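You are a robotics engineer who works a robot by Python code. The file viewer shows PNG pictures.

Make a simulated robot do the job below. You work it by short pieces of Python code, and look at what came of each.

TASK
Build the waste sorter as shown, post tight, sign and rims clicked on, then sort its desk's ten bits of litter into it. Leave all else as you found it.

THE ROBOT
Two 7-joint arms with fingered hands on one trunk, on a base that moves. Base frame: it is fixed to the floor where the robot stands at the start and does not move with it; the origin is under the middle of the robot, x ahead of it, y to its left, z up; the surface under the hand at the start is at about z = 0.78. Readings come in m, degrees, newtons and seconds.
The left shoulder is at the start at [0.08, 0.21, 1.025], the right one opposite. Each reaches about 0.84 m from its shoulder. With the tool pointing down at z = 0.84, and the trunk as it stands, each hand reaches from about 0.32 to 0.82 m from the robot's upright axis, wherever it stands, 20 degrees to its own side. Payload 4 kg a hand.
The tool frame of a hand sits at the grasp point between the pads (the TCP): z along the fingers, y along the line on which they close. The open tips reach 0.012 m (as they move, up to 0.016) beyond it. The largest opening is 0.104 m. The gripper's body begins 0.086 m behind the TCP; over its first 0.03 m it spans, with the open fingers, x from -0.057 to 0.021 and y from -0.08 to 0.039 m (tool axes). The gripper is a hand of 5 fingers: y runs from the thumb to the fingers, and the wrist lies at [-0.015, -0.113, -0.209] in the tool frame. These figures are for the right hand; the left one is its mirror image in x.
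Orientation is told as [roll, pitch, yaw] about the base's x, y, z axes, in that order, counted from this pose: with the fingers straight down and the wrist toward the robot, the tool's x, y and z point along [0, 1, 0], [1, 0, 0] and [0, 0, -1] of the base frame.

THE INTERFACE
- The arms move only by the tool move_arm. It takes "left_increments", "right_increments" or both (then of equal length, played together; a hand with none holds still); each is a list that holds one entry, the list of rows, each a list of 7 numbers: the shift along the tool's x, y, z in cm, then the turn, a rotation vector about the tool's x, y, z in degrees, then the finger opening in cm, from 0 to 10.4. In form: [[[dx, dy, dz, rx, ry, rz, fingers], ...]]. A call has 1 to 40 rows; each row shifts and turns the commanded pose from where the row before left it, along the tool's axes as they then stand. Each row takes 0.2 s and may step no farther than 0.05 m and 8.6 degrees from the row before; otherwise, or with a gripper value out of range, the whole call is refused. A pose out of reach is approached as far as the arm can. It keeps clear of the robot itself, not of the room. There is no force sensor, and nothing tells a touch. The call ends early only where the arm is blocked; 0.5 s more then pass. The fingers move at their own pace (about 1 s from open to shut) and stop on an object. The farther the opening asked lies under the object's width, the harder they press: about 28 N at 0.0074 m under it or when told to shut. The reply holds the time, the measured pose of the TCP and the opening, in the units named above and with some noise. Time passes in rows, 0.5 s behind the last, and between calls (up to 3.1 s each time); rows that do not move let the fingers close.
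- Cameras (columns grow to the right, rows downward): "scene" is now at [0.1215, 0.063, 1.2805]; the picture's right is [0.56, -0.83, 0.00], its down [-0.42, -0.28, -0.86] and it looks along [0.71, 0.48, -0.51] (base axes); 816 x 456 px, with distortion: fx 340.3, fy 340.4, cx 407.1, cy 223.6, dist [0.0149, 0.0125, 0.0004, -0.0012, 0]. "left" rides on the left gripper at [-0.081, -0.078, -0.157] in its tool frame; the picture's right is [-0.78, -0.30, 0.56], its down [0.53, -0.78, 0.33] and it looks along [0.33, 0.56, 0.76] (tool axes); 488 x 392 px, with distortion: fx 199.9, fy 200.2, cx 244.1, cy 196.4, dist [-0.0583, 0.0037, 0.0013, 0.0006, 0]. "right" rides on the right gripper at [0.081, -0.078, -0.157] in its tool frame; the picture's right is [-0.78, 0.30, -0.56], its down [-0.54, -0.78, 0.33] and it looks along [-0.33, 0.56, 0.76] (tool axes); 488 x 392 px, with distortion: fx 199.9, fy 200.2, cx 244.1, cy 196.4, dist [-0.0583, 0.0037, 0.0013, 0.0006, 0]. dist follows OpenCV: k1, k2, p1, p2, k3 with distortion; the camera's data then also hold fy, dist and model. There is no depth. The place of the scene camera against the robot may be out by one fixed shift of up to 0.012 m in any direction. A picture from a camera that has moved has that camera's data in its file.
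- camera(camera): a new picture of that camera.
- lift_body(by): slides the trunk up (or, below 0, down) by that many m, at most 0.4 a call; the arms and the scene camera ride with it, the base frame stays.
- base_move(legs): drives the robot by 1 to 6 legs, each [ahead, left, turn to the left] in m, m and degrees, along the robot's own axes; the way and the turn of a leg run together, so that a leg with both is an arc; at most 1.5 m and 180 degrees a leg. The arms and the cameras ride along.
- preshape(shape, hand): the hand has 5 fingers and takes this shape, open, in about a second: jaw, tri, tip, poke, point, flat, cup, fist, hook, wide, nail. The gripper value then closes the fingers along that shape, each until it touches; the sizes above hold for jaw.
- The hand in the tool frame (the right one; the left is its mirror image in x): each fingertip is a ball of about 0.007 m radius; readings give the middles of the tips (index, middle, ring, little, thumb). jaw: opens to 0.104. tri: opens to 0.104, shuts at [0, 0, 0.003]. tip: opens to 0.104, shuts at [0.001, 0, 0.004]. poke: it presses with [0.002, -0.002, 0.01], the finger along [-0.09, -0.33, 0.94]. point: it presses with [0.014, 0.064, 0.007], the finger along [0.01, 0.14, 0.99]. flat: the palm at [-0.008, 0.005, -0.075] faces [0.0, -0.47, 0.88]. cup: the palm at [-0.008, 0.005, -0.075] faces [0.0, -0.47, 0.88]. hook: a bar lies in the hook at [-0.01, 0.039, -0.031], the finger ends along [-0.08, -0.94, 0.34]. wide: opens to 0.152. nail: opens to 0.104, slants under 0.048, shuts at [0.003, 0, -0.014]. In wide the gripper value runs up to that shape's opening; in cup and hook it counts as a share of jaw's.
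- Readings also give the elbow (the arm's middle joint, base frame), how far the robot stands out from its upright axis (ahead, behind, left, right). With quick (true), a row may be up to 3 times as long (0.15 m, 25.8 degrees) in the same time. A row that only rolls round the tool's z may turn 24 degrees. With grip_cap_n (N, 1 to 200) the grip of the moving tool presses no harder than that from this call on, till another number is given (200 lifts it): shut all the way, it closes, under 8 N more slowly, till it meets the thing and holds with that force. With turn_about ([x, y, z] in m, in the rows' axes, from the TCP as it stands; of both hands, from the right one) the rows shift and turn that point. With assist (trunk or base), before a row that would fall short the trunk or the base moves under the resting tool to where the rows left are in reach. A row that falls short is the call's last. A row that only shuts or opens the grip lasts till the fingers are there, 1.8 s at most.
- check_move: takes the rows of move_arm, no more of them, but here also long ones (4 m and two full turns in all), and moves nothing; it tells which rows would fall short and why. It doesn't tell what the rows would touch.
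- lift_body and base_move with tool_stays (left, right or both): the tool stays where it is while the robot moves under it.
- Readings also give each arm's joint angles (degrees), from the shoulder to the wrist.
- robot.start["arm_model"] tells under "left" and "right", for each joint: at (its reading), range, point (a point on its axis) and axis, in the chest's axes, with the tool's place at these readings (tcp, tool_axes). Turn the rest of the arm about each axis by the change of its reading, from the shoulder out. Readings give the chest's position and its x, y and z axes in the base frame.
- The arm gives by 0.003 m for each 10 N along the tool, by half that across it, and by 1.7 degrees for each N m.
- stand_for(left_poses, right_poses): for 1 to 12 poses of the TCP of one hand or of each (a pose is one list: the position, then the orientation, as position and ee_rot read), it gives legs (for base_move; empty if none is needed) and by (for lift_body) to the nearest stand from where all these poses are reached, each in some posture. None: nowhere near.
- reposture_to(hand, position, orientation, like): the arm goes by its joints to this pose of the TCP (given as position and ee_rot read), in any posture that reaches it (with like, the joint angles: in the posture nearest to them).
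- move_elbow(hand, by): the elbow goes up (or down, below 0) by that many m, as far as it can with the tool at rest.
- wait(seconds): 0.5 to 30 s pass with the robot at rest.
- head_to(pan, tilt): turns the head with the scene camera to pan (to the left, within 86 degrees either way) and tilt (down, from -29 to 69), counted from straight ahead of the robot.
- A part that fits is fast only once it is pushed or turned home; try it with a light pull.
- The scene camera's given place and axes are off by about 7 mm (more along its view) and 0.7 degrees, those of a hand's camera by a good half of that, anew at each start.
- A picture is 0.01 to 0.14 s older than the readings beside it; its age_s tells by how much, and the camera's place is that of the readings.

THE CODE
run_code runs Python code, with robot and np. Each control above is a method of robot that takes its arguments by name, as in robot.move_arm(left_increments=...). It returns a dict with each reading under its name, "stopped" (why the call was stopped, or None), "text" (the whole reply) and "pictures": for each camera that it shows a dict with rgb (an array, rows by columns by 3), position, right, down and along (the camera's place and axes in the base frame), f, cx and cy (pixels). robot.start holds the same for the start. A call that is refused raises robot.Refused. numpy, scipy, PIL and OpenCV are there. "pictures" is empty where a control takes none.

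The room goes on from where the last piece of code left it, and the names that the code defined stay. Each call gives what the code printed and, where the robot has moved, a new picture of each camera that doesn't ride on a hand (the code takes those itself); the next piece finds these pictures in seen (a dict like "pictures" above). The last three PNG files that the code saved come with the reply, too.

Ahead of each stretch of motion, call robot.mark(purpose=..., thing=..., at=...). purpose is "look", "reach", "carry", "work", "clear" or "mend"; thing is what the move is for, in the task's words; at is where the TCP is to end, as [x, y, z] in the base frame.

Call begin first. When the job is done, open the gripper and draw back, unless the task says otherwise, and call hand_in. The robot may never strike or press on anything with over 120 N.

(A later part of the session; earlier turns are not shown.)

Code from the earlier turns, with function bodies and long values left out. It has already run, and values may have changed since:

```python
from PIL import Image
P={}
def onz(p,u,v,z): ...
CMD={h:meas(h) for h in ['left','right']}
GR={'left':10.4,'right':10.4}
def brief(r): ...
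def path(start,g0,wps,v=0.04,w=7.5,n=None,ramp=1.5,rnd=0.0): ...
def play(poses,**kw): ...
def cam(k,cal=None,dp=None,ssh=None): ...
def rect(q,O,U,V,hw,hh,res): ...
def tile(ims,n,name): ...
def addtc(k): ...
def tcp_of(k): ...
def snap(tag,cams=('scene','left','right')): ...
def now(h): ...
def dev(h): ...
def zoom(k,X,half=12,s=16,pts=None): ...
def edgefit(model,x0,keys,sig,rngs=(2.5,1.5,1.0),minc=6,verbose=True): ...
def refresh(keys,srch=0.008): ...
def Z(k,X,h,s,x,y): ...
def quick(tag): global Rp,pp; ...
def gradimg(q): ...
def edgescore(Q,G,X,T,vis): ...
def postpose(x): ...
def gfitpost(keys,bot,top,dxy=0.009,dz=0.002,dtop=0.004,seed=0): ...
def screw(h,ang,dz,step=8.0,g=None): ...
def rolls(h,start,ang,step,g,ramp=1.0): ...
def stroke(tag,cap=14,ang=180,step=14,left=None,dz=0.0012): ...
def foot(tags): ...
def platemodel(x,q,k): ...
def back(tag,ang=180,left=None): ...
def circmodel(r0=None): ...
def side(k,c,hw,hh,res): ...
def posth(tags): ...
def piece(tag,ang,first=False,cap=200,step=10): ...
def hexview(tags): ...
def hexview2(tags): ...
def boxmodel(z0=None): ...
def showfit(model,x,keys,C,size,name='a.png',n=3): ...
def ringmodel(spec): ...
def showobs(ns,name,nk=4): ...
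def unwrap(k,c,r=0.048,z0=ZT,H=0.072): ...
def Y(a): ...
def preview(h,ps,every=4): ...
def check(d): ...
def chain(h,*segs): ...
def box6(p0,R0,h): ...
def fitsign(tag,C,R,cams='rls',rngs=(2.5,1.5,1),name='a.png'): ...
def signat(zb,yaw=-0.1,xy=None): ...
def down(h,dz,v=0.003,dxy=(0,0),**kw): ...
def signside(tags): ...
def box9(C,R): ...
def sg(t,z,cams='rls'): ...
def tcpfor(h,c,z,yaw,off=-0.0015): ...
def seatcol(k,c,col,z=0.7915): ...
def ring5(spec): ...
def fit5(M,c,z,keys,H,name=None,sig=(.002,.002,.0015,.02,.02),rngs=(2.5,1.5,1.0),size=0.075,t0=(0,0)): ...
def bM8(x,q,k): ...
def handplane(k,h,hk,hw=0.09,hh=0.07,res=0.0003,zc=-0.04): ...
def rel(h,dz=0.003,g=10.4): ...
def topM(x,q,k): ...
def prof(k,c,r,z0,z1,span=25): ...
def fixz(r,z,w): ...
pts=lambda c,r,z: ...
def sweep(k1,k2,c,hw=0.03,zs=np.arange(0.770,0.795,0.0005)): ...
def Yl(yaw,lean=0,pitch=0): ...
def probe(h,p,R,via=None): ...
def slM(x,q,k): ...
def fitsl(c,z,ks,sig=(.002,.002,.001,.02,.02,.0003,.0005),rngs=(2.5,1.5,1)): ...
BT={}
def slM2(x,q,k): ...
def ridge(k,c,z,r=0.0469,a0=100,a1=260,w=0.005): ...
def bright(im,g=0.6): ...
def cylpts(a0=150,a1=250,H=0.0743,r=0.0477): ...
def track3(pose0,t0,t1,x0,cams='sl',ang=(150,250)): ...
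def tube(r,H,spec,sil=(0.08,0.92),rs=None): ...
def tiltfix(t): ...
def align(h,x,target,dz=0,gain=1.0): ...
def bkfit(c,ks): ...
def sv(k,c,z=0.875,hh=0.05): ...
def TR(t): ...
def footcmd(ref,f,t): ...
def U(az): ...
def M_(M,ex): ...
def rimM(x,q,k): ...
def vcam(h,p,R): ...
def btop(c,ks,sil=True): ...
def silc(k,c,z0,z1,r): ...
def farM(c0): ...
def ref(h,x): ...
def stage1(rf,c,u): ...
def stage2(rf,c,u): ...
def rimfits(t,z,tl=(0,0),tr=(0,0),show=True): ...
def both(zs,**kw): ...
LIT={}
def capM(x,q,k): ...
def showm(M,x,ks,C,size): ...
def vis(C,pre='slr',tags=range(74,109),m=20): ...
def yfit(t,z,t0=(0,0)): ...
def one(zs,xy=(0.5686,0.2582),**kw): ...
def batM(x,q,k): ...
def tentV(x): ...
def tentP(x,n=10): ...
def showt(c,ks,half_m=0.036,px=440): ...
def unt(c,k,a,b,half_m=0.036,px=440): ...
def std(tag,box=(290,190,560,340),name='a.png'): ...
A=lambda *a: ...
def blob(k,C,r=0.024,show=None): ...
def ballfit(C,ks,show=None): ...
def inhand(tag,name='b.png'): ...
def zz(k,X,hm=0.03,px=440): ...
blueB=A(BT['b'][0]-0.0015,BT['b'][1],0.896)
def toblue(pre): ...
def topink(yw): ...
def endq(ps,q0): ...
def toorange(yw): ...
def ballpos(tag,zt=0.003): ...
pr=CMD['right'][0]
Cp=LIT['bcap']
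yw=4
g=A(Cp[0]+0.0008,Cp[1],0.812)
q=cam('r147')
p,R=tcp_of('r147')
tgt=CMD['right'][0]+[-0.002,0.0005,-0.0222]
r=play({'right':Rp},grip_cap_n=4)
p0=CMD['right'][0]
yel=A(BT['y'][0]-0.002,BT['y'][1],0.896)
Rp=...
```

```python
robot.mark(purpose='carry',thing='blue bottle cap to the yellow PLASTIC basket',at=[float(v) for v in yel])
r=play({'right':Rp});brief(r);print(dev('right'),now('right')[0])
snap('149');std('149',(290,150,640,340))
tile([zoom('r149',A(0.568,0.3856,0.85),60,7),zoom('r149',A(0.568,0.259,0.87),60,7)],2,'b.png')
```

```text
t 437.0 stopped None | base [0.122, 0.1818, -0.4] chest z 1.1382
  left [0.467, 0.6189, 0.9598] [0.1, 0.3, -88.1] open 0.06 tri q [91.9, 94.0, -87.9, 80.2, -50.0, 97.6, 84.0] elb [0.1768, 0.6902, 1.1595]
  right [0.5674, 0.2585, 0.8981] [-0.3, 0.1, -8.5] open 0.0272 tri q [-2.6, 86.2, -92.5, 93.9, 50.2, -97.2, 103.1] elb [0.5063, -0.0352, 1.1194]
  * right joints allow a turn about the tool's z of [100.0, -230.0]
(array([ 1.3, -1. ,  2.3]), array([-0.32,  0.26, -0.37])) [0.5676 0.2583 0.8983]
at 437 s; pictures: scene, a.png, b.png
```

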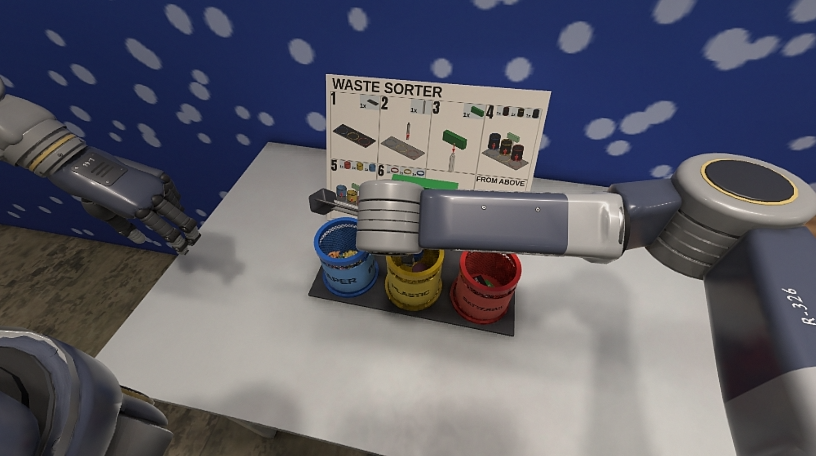

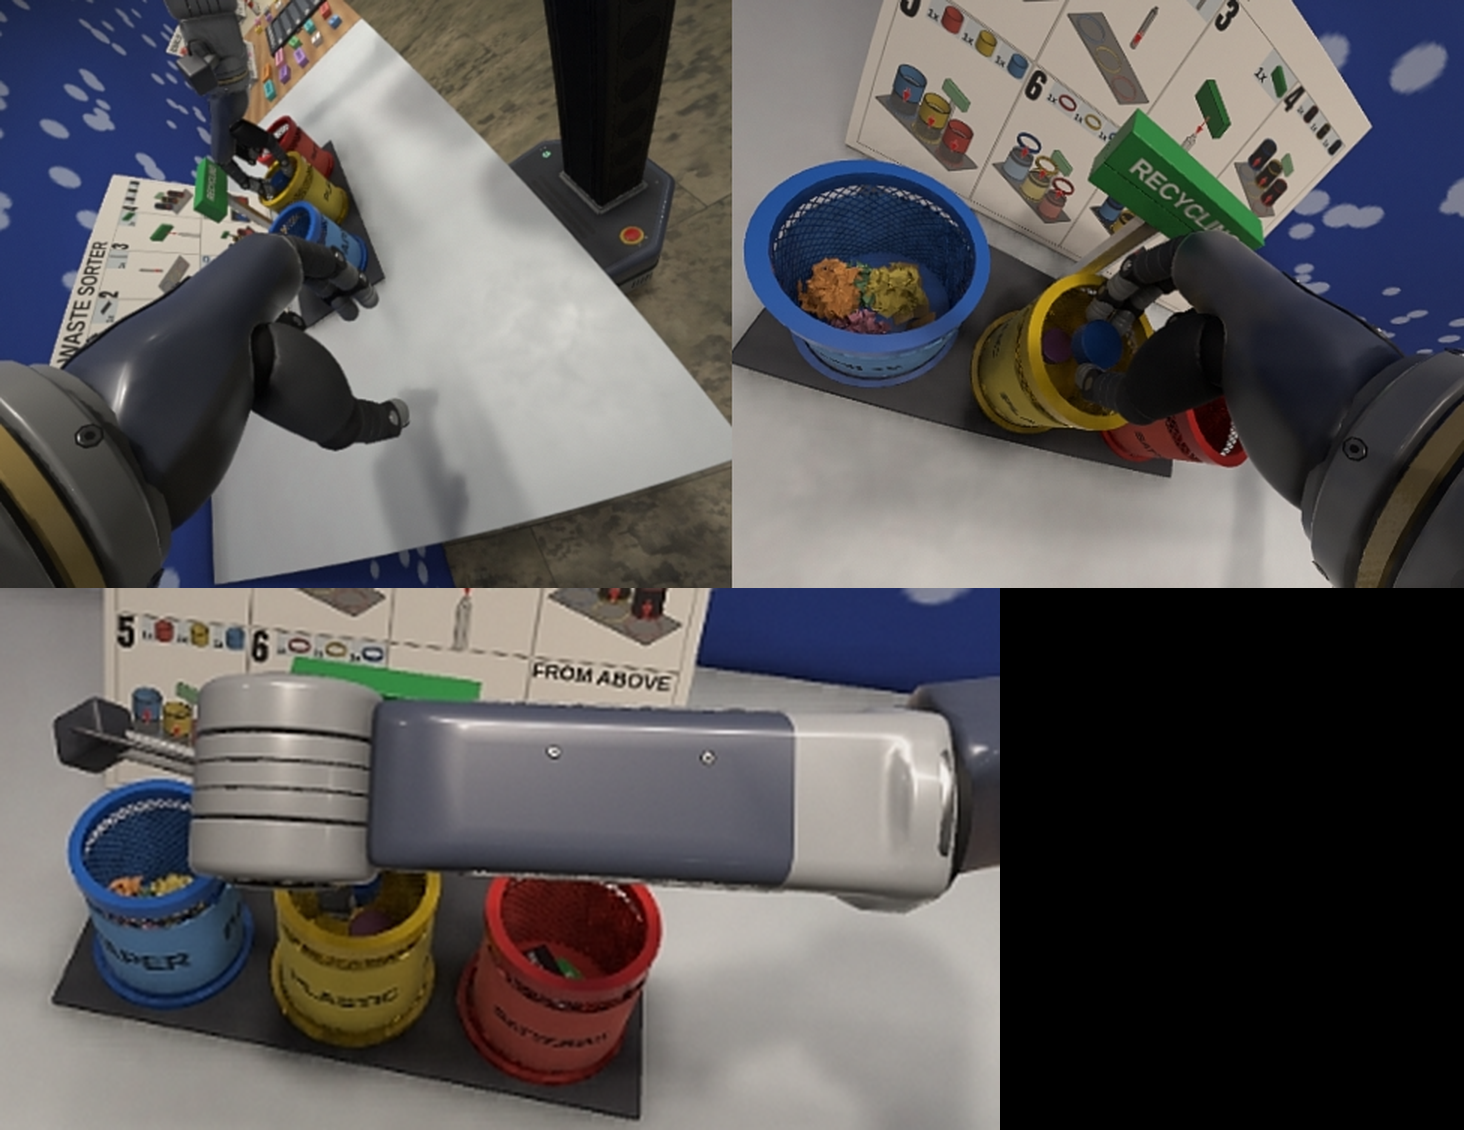

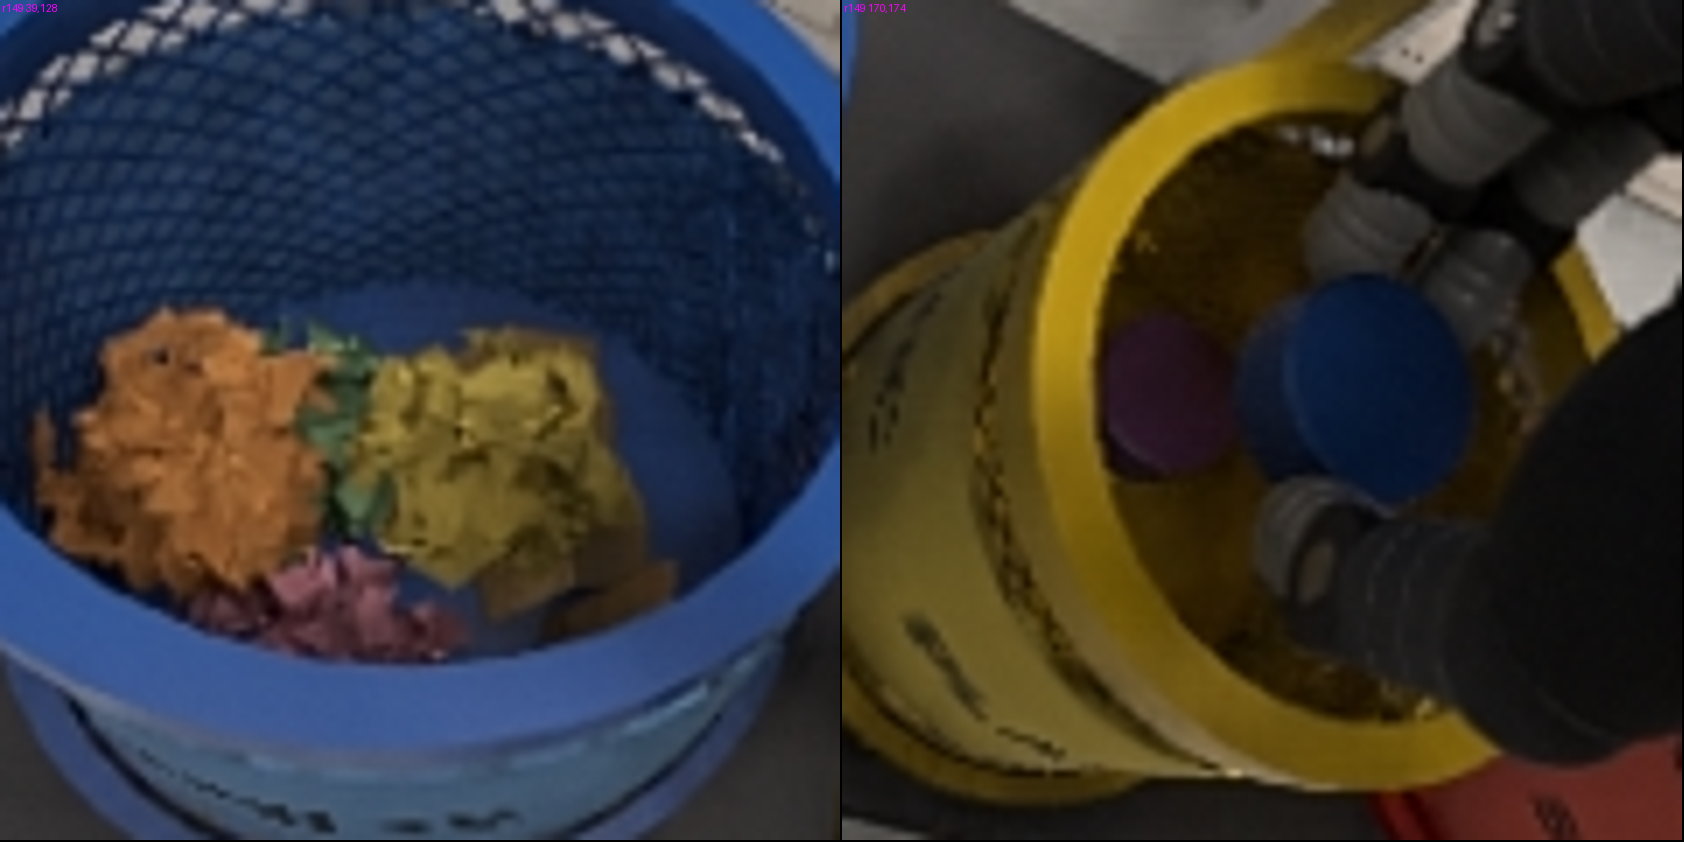

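```python
p0=CMD['right'][0];end=A(0.50,0.0,0.98)
robot.mark(purpose='clear',thing='blue bottle cap in the yellow PLASTIC basket',at=[float(v) for v in end])
r=play({'right':chain('right',4.0)});snap('150');print(r['t'],r['stopped'],r['right_opening'])
Rp=path(CMD['right'],GR['right'],[(p0+[-0.003,-0.002,0.034],Y(-7),4.0),(A(0.525,0.18,0.96),Y(4),5),(end,Y(28),9)],v=0.038,ramp=2)
preview('right',Rp,3)
if r['right_opening']>0.036 and check({'right':Rp}):
    r=play({'right':Rp});brief(r)
snap('151');std('151',(270,140,600,350))
tile([zoom('r150',A(0.568,0.259,0.85),60,7),zoom('r151',A(0.568,0.19,0.85),84,5)],2,'b.png')
```

```text
438.5 None 0.0402
  r [0.566 0.259 0.905] [ -2.  87. -92.  94.  51. -97. 103.] 0.0 elb [ 0.51 -0.04  1.12] wr [0.45 0.26 1.11]
  r [0.533 0.203 0.956] [ 11.  92. -85. 112.  57. -99.  96.] 0.0 elb [ 0.5  -0.1   1.15] wr [0.42 0.19 1.16]
  r [0.509 0.103 0.973] [ 41.  91. -78. 130.  63. -88.  73.] 0.0 elb [ 0.42 -0.24  1.14] wr [0.4  0.06 1.18]
  r [0.5   0.009 0.98 ] [ 72.  84. -71. 132.  78. -77.  33.] 0.0 elb [ 0.28 -0.32  1.1 ] wr [ 0.41 -0.06  1.19]
  r [ 0.5  -0.    0.98] [ 74.  83. -71. 131.  80. -76.  29.] 0.0 elb [ 0.27 -0.32  1.1 ] wr [ 0.41 -0.07  1.19]
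11 every row is in reach
t 441.1 stopped None | base [0.122, 0.1818, -0.4] chest z 1.1354
  left [0.4674, 0.6183, 0.9601] [0.1, 0.3, -88.1] open 0.06 tri q [91.6, 94.3, -87.7, 79.8, -49.6, 98.0, 84.1] elb [0.1806, 0.6884, 1.1572]
  right [0.4996, -0.001, 0.9821] [0.2, 0.0, 27.8] open 0.0899 tri q [72.8, 81.6, -68.4, 131.4, 80.0, -79.1, 28.9] elb [0.2736, -0.3187, 1.0826]
  * right joints allow a turn about the tool's z of [70.0, -170.0]
at 441 s; pictures: scene, a.png, b.png
```

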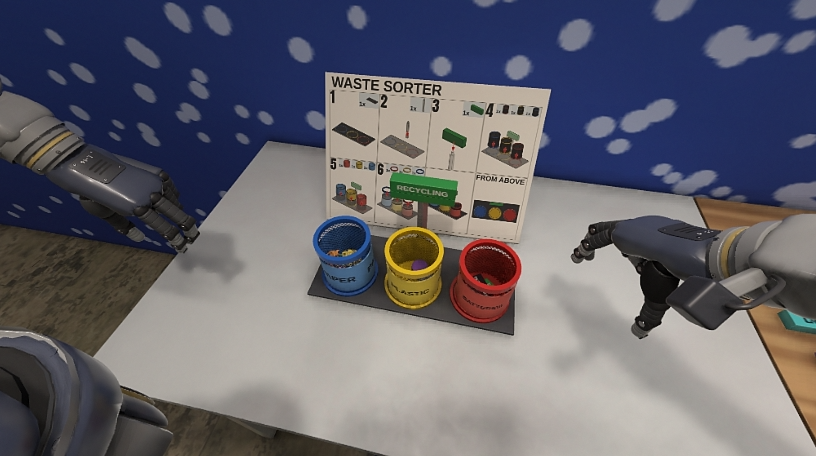

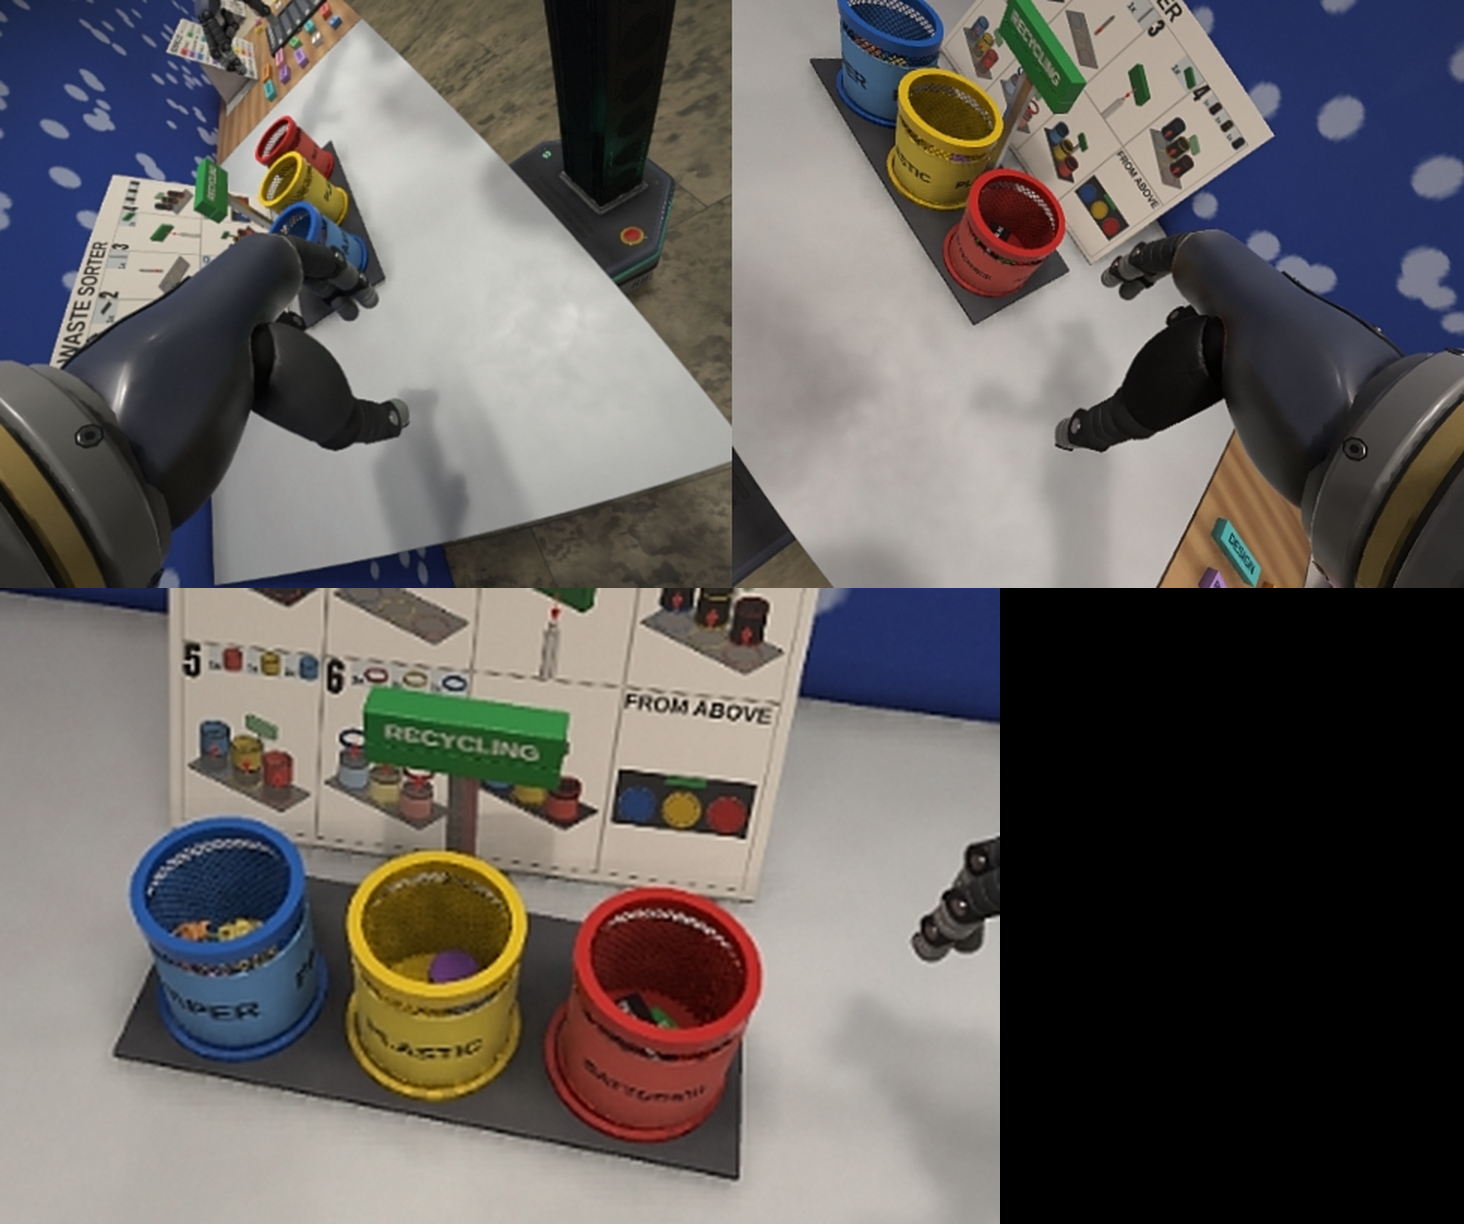

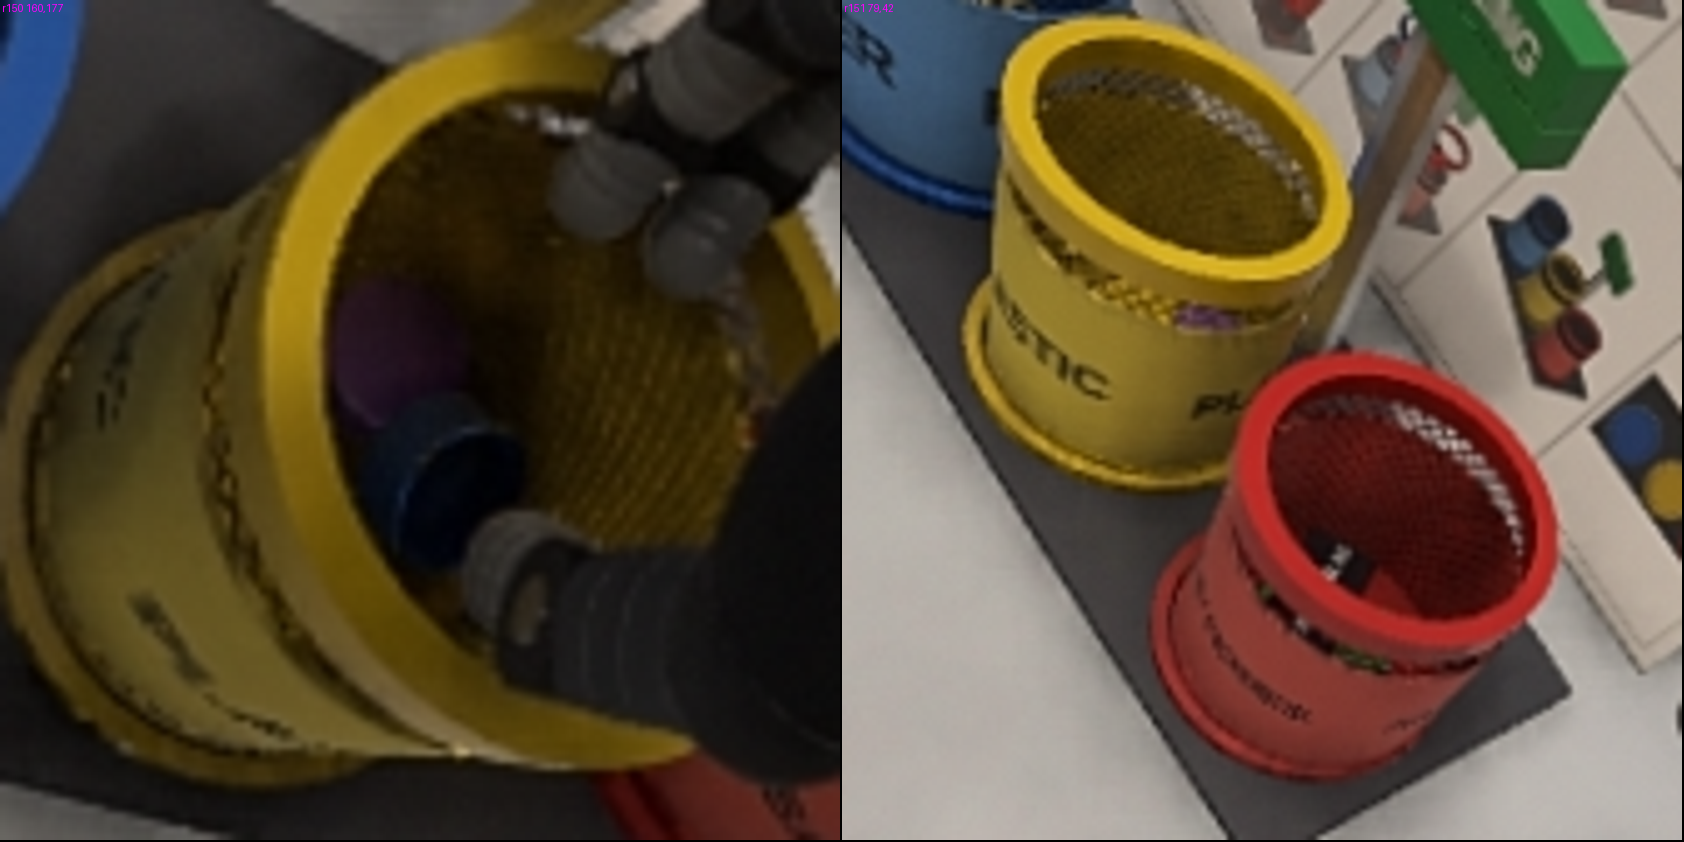

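```python
refresh(['s151'])
def front(k):
    im,_=rect(cam(k),A(0.59,0.26,0.90),A(0,-1,0),A(-0.6,0,-0.8),0.23,0.17,0.0006);return im
a,b=front('s118'),front('s151')
d=np.clip(np.abs(a.astype(int)-b.astype(int))*3,0,255).astype(np.uint8)
tile([a,b,d,np.array(Image.fromarray(P['s151']['rgb']).crop((290,160,540,345)).resize((a.shape[1],a.shape[0]),Image.LANCZOS))],2,'a.png')
ks=['l126','l149']
tile([np.array(Image.fromarray(P[k]['rgb']).crop((130,0,260,90)).resize((780,540),Image.LANCZOS)) for k in ks],2,'b.png')
```

```text
s151 18 [-0.2  0.  -0. ] [ 0. -0. -0.] |
at 441 s; pictures: a.png, b.png
```

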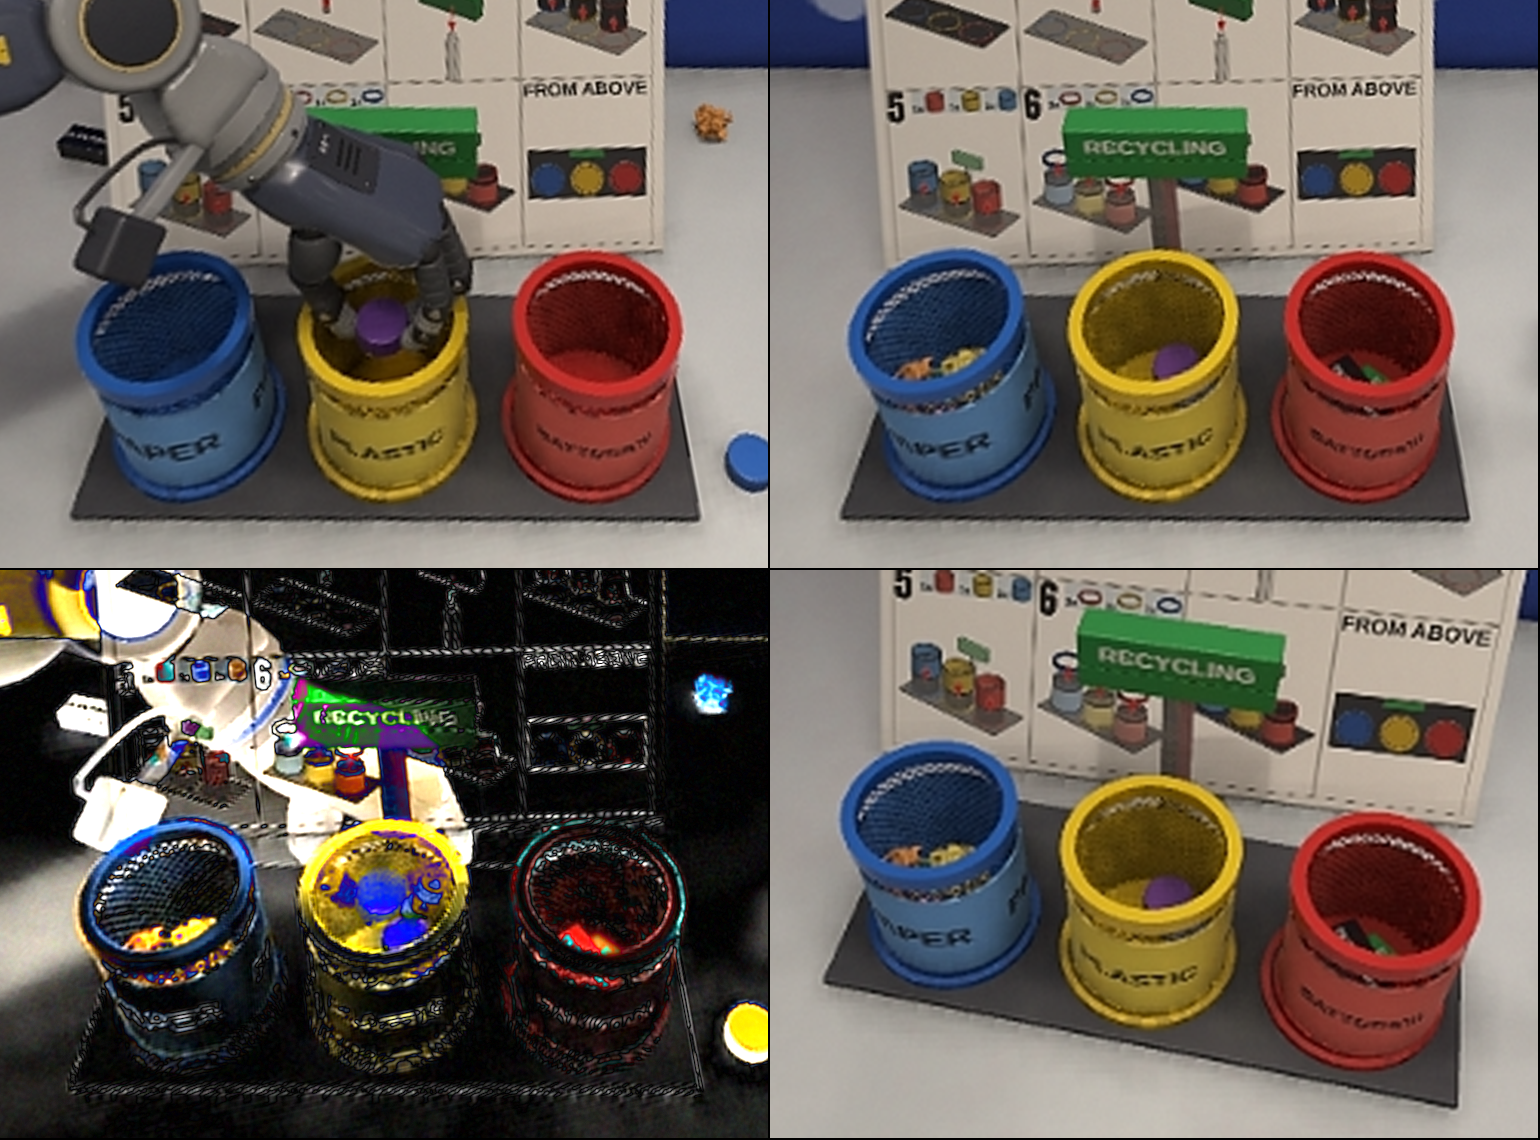

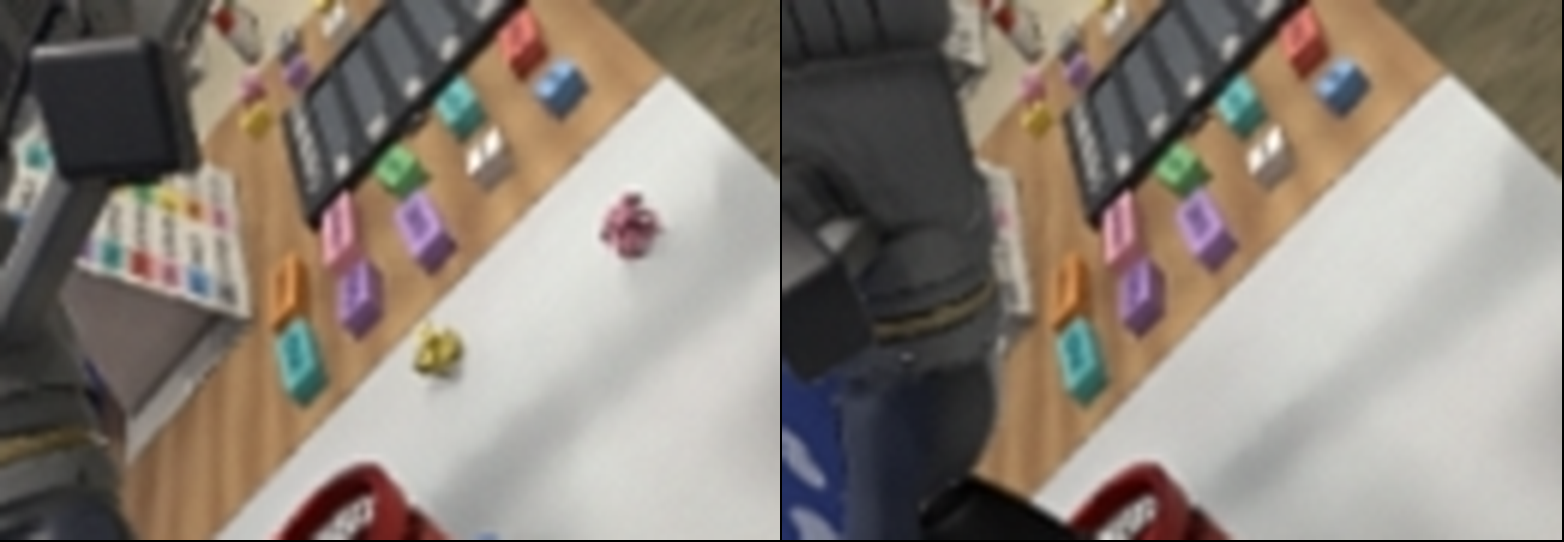

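Request:
hand_in()

```text
Handed in.
```

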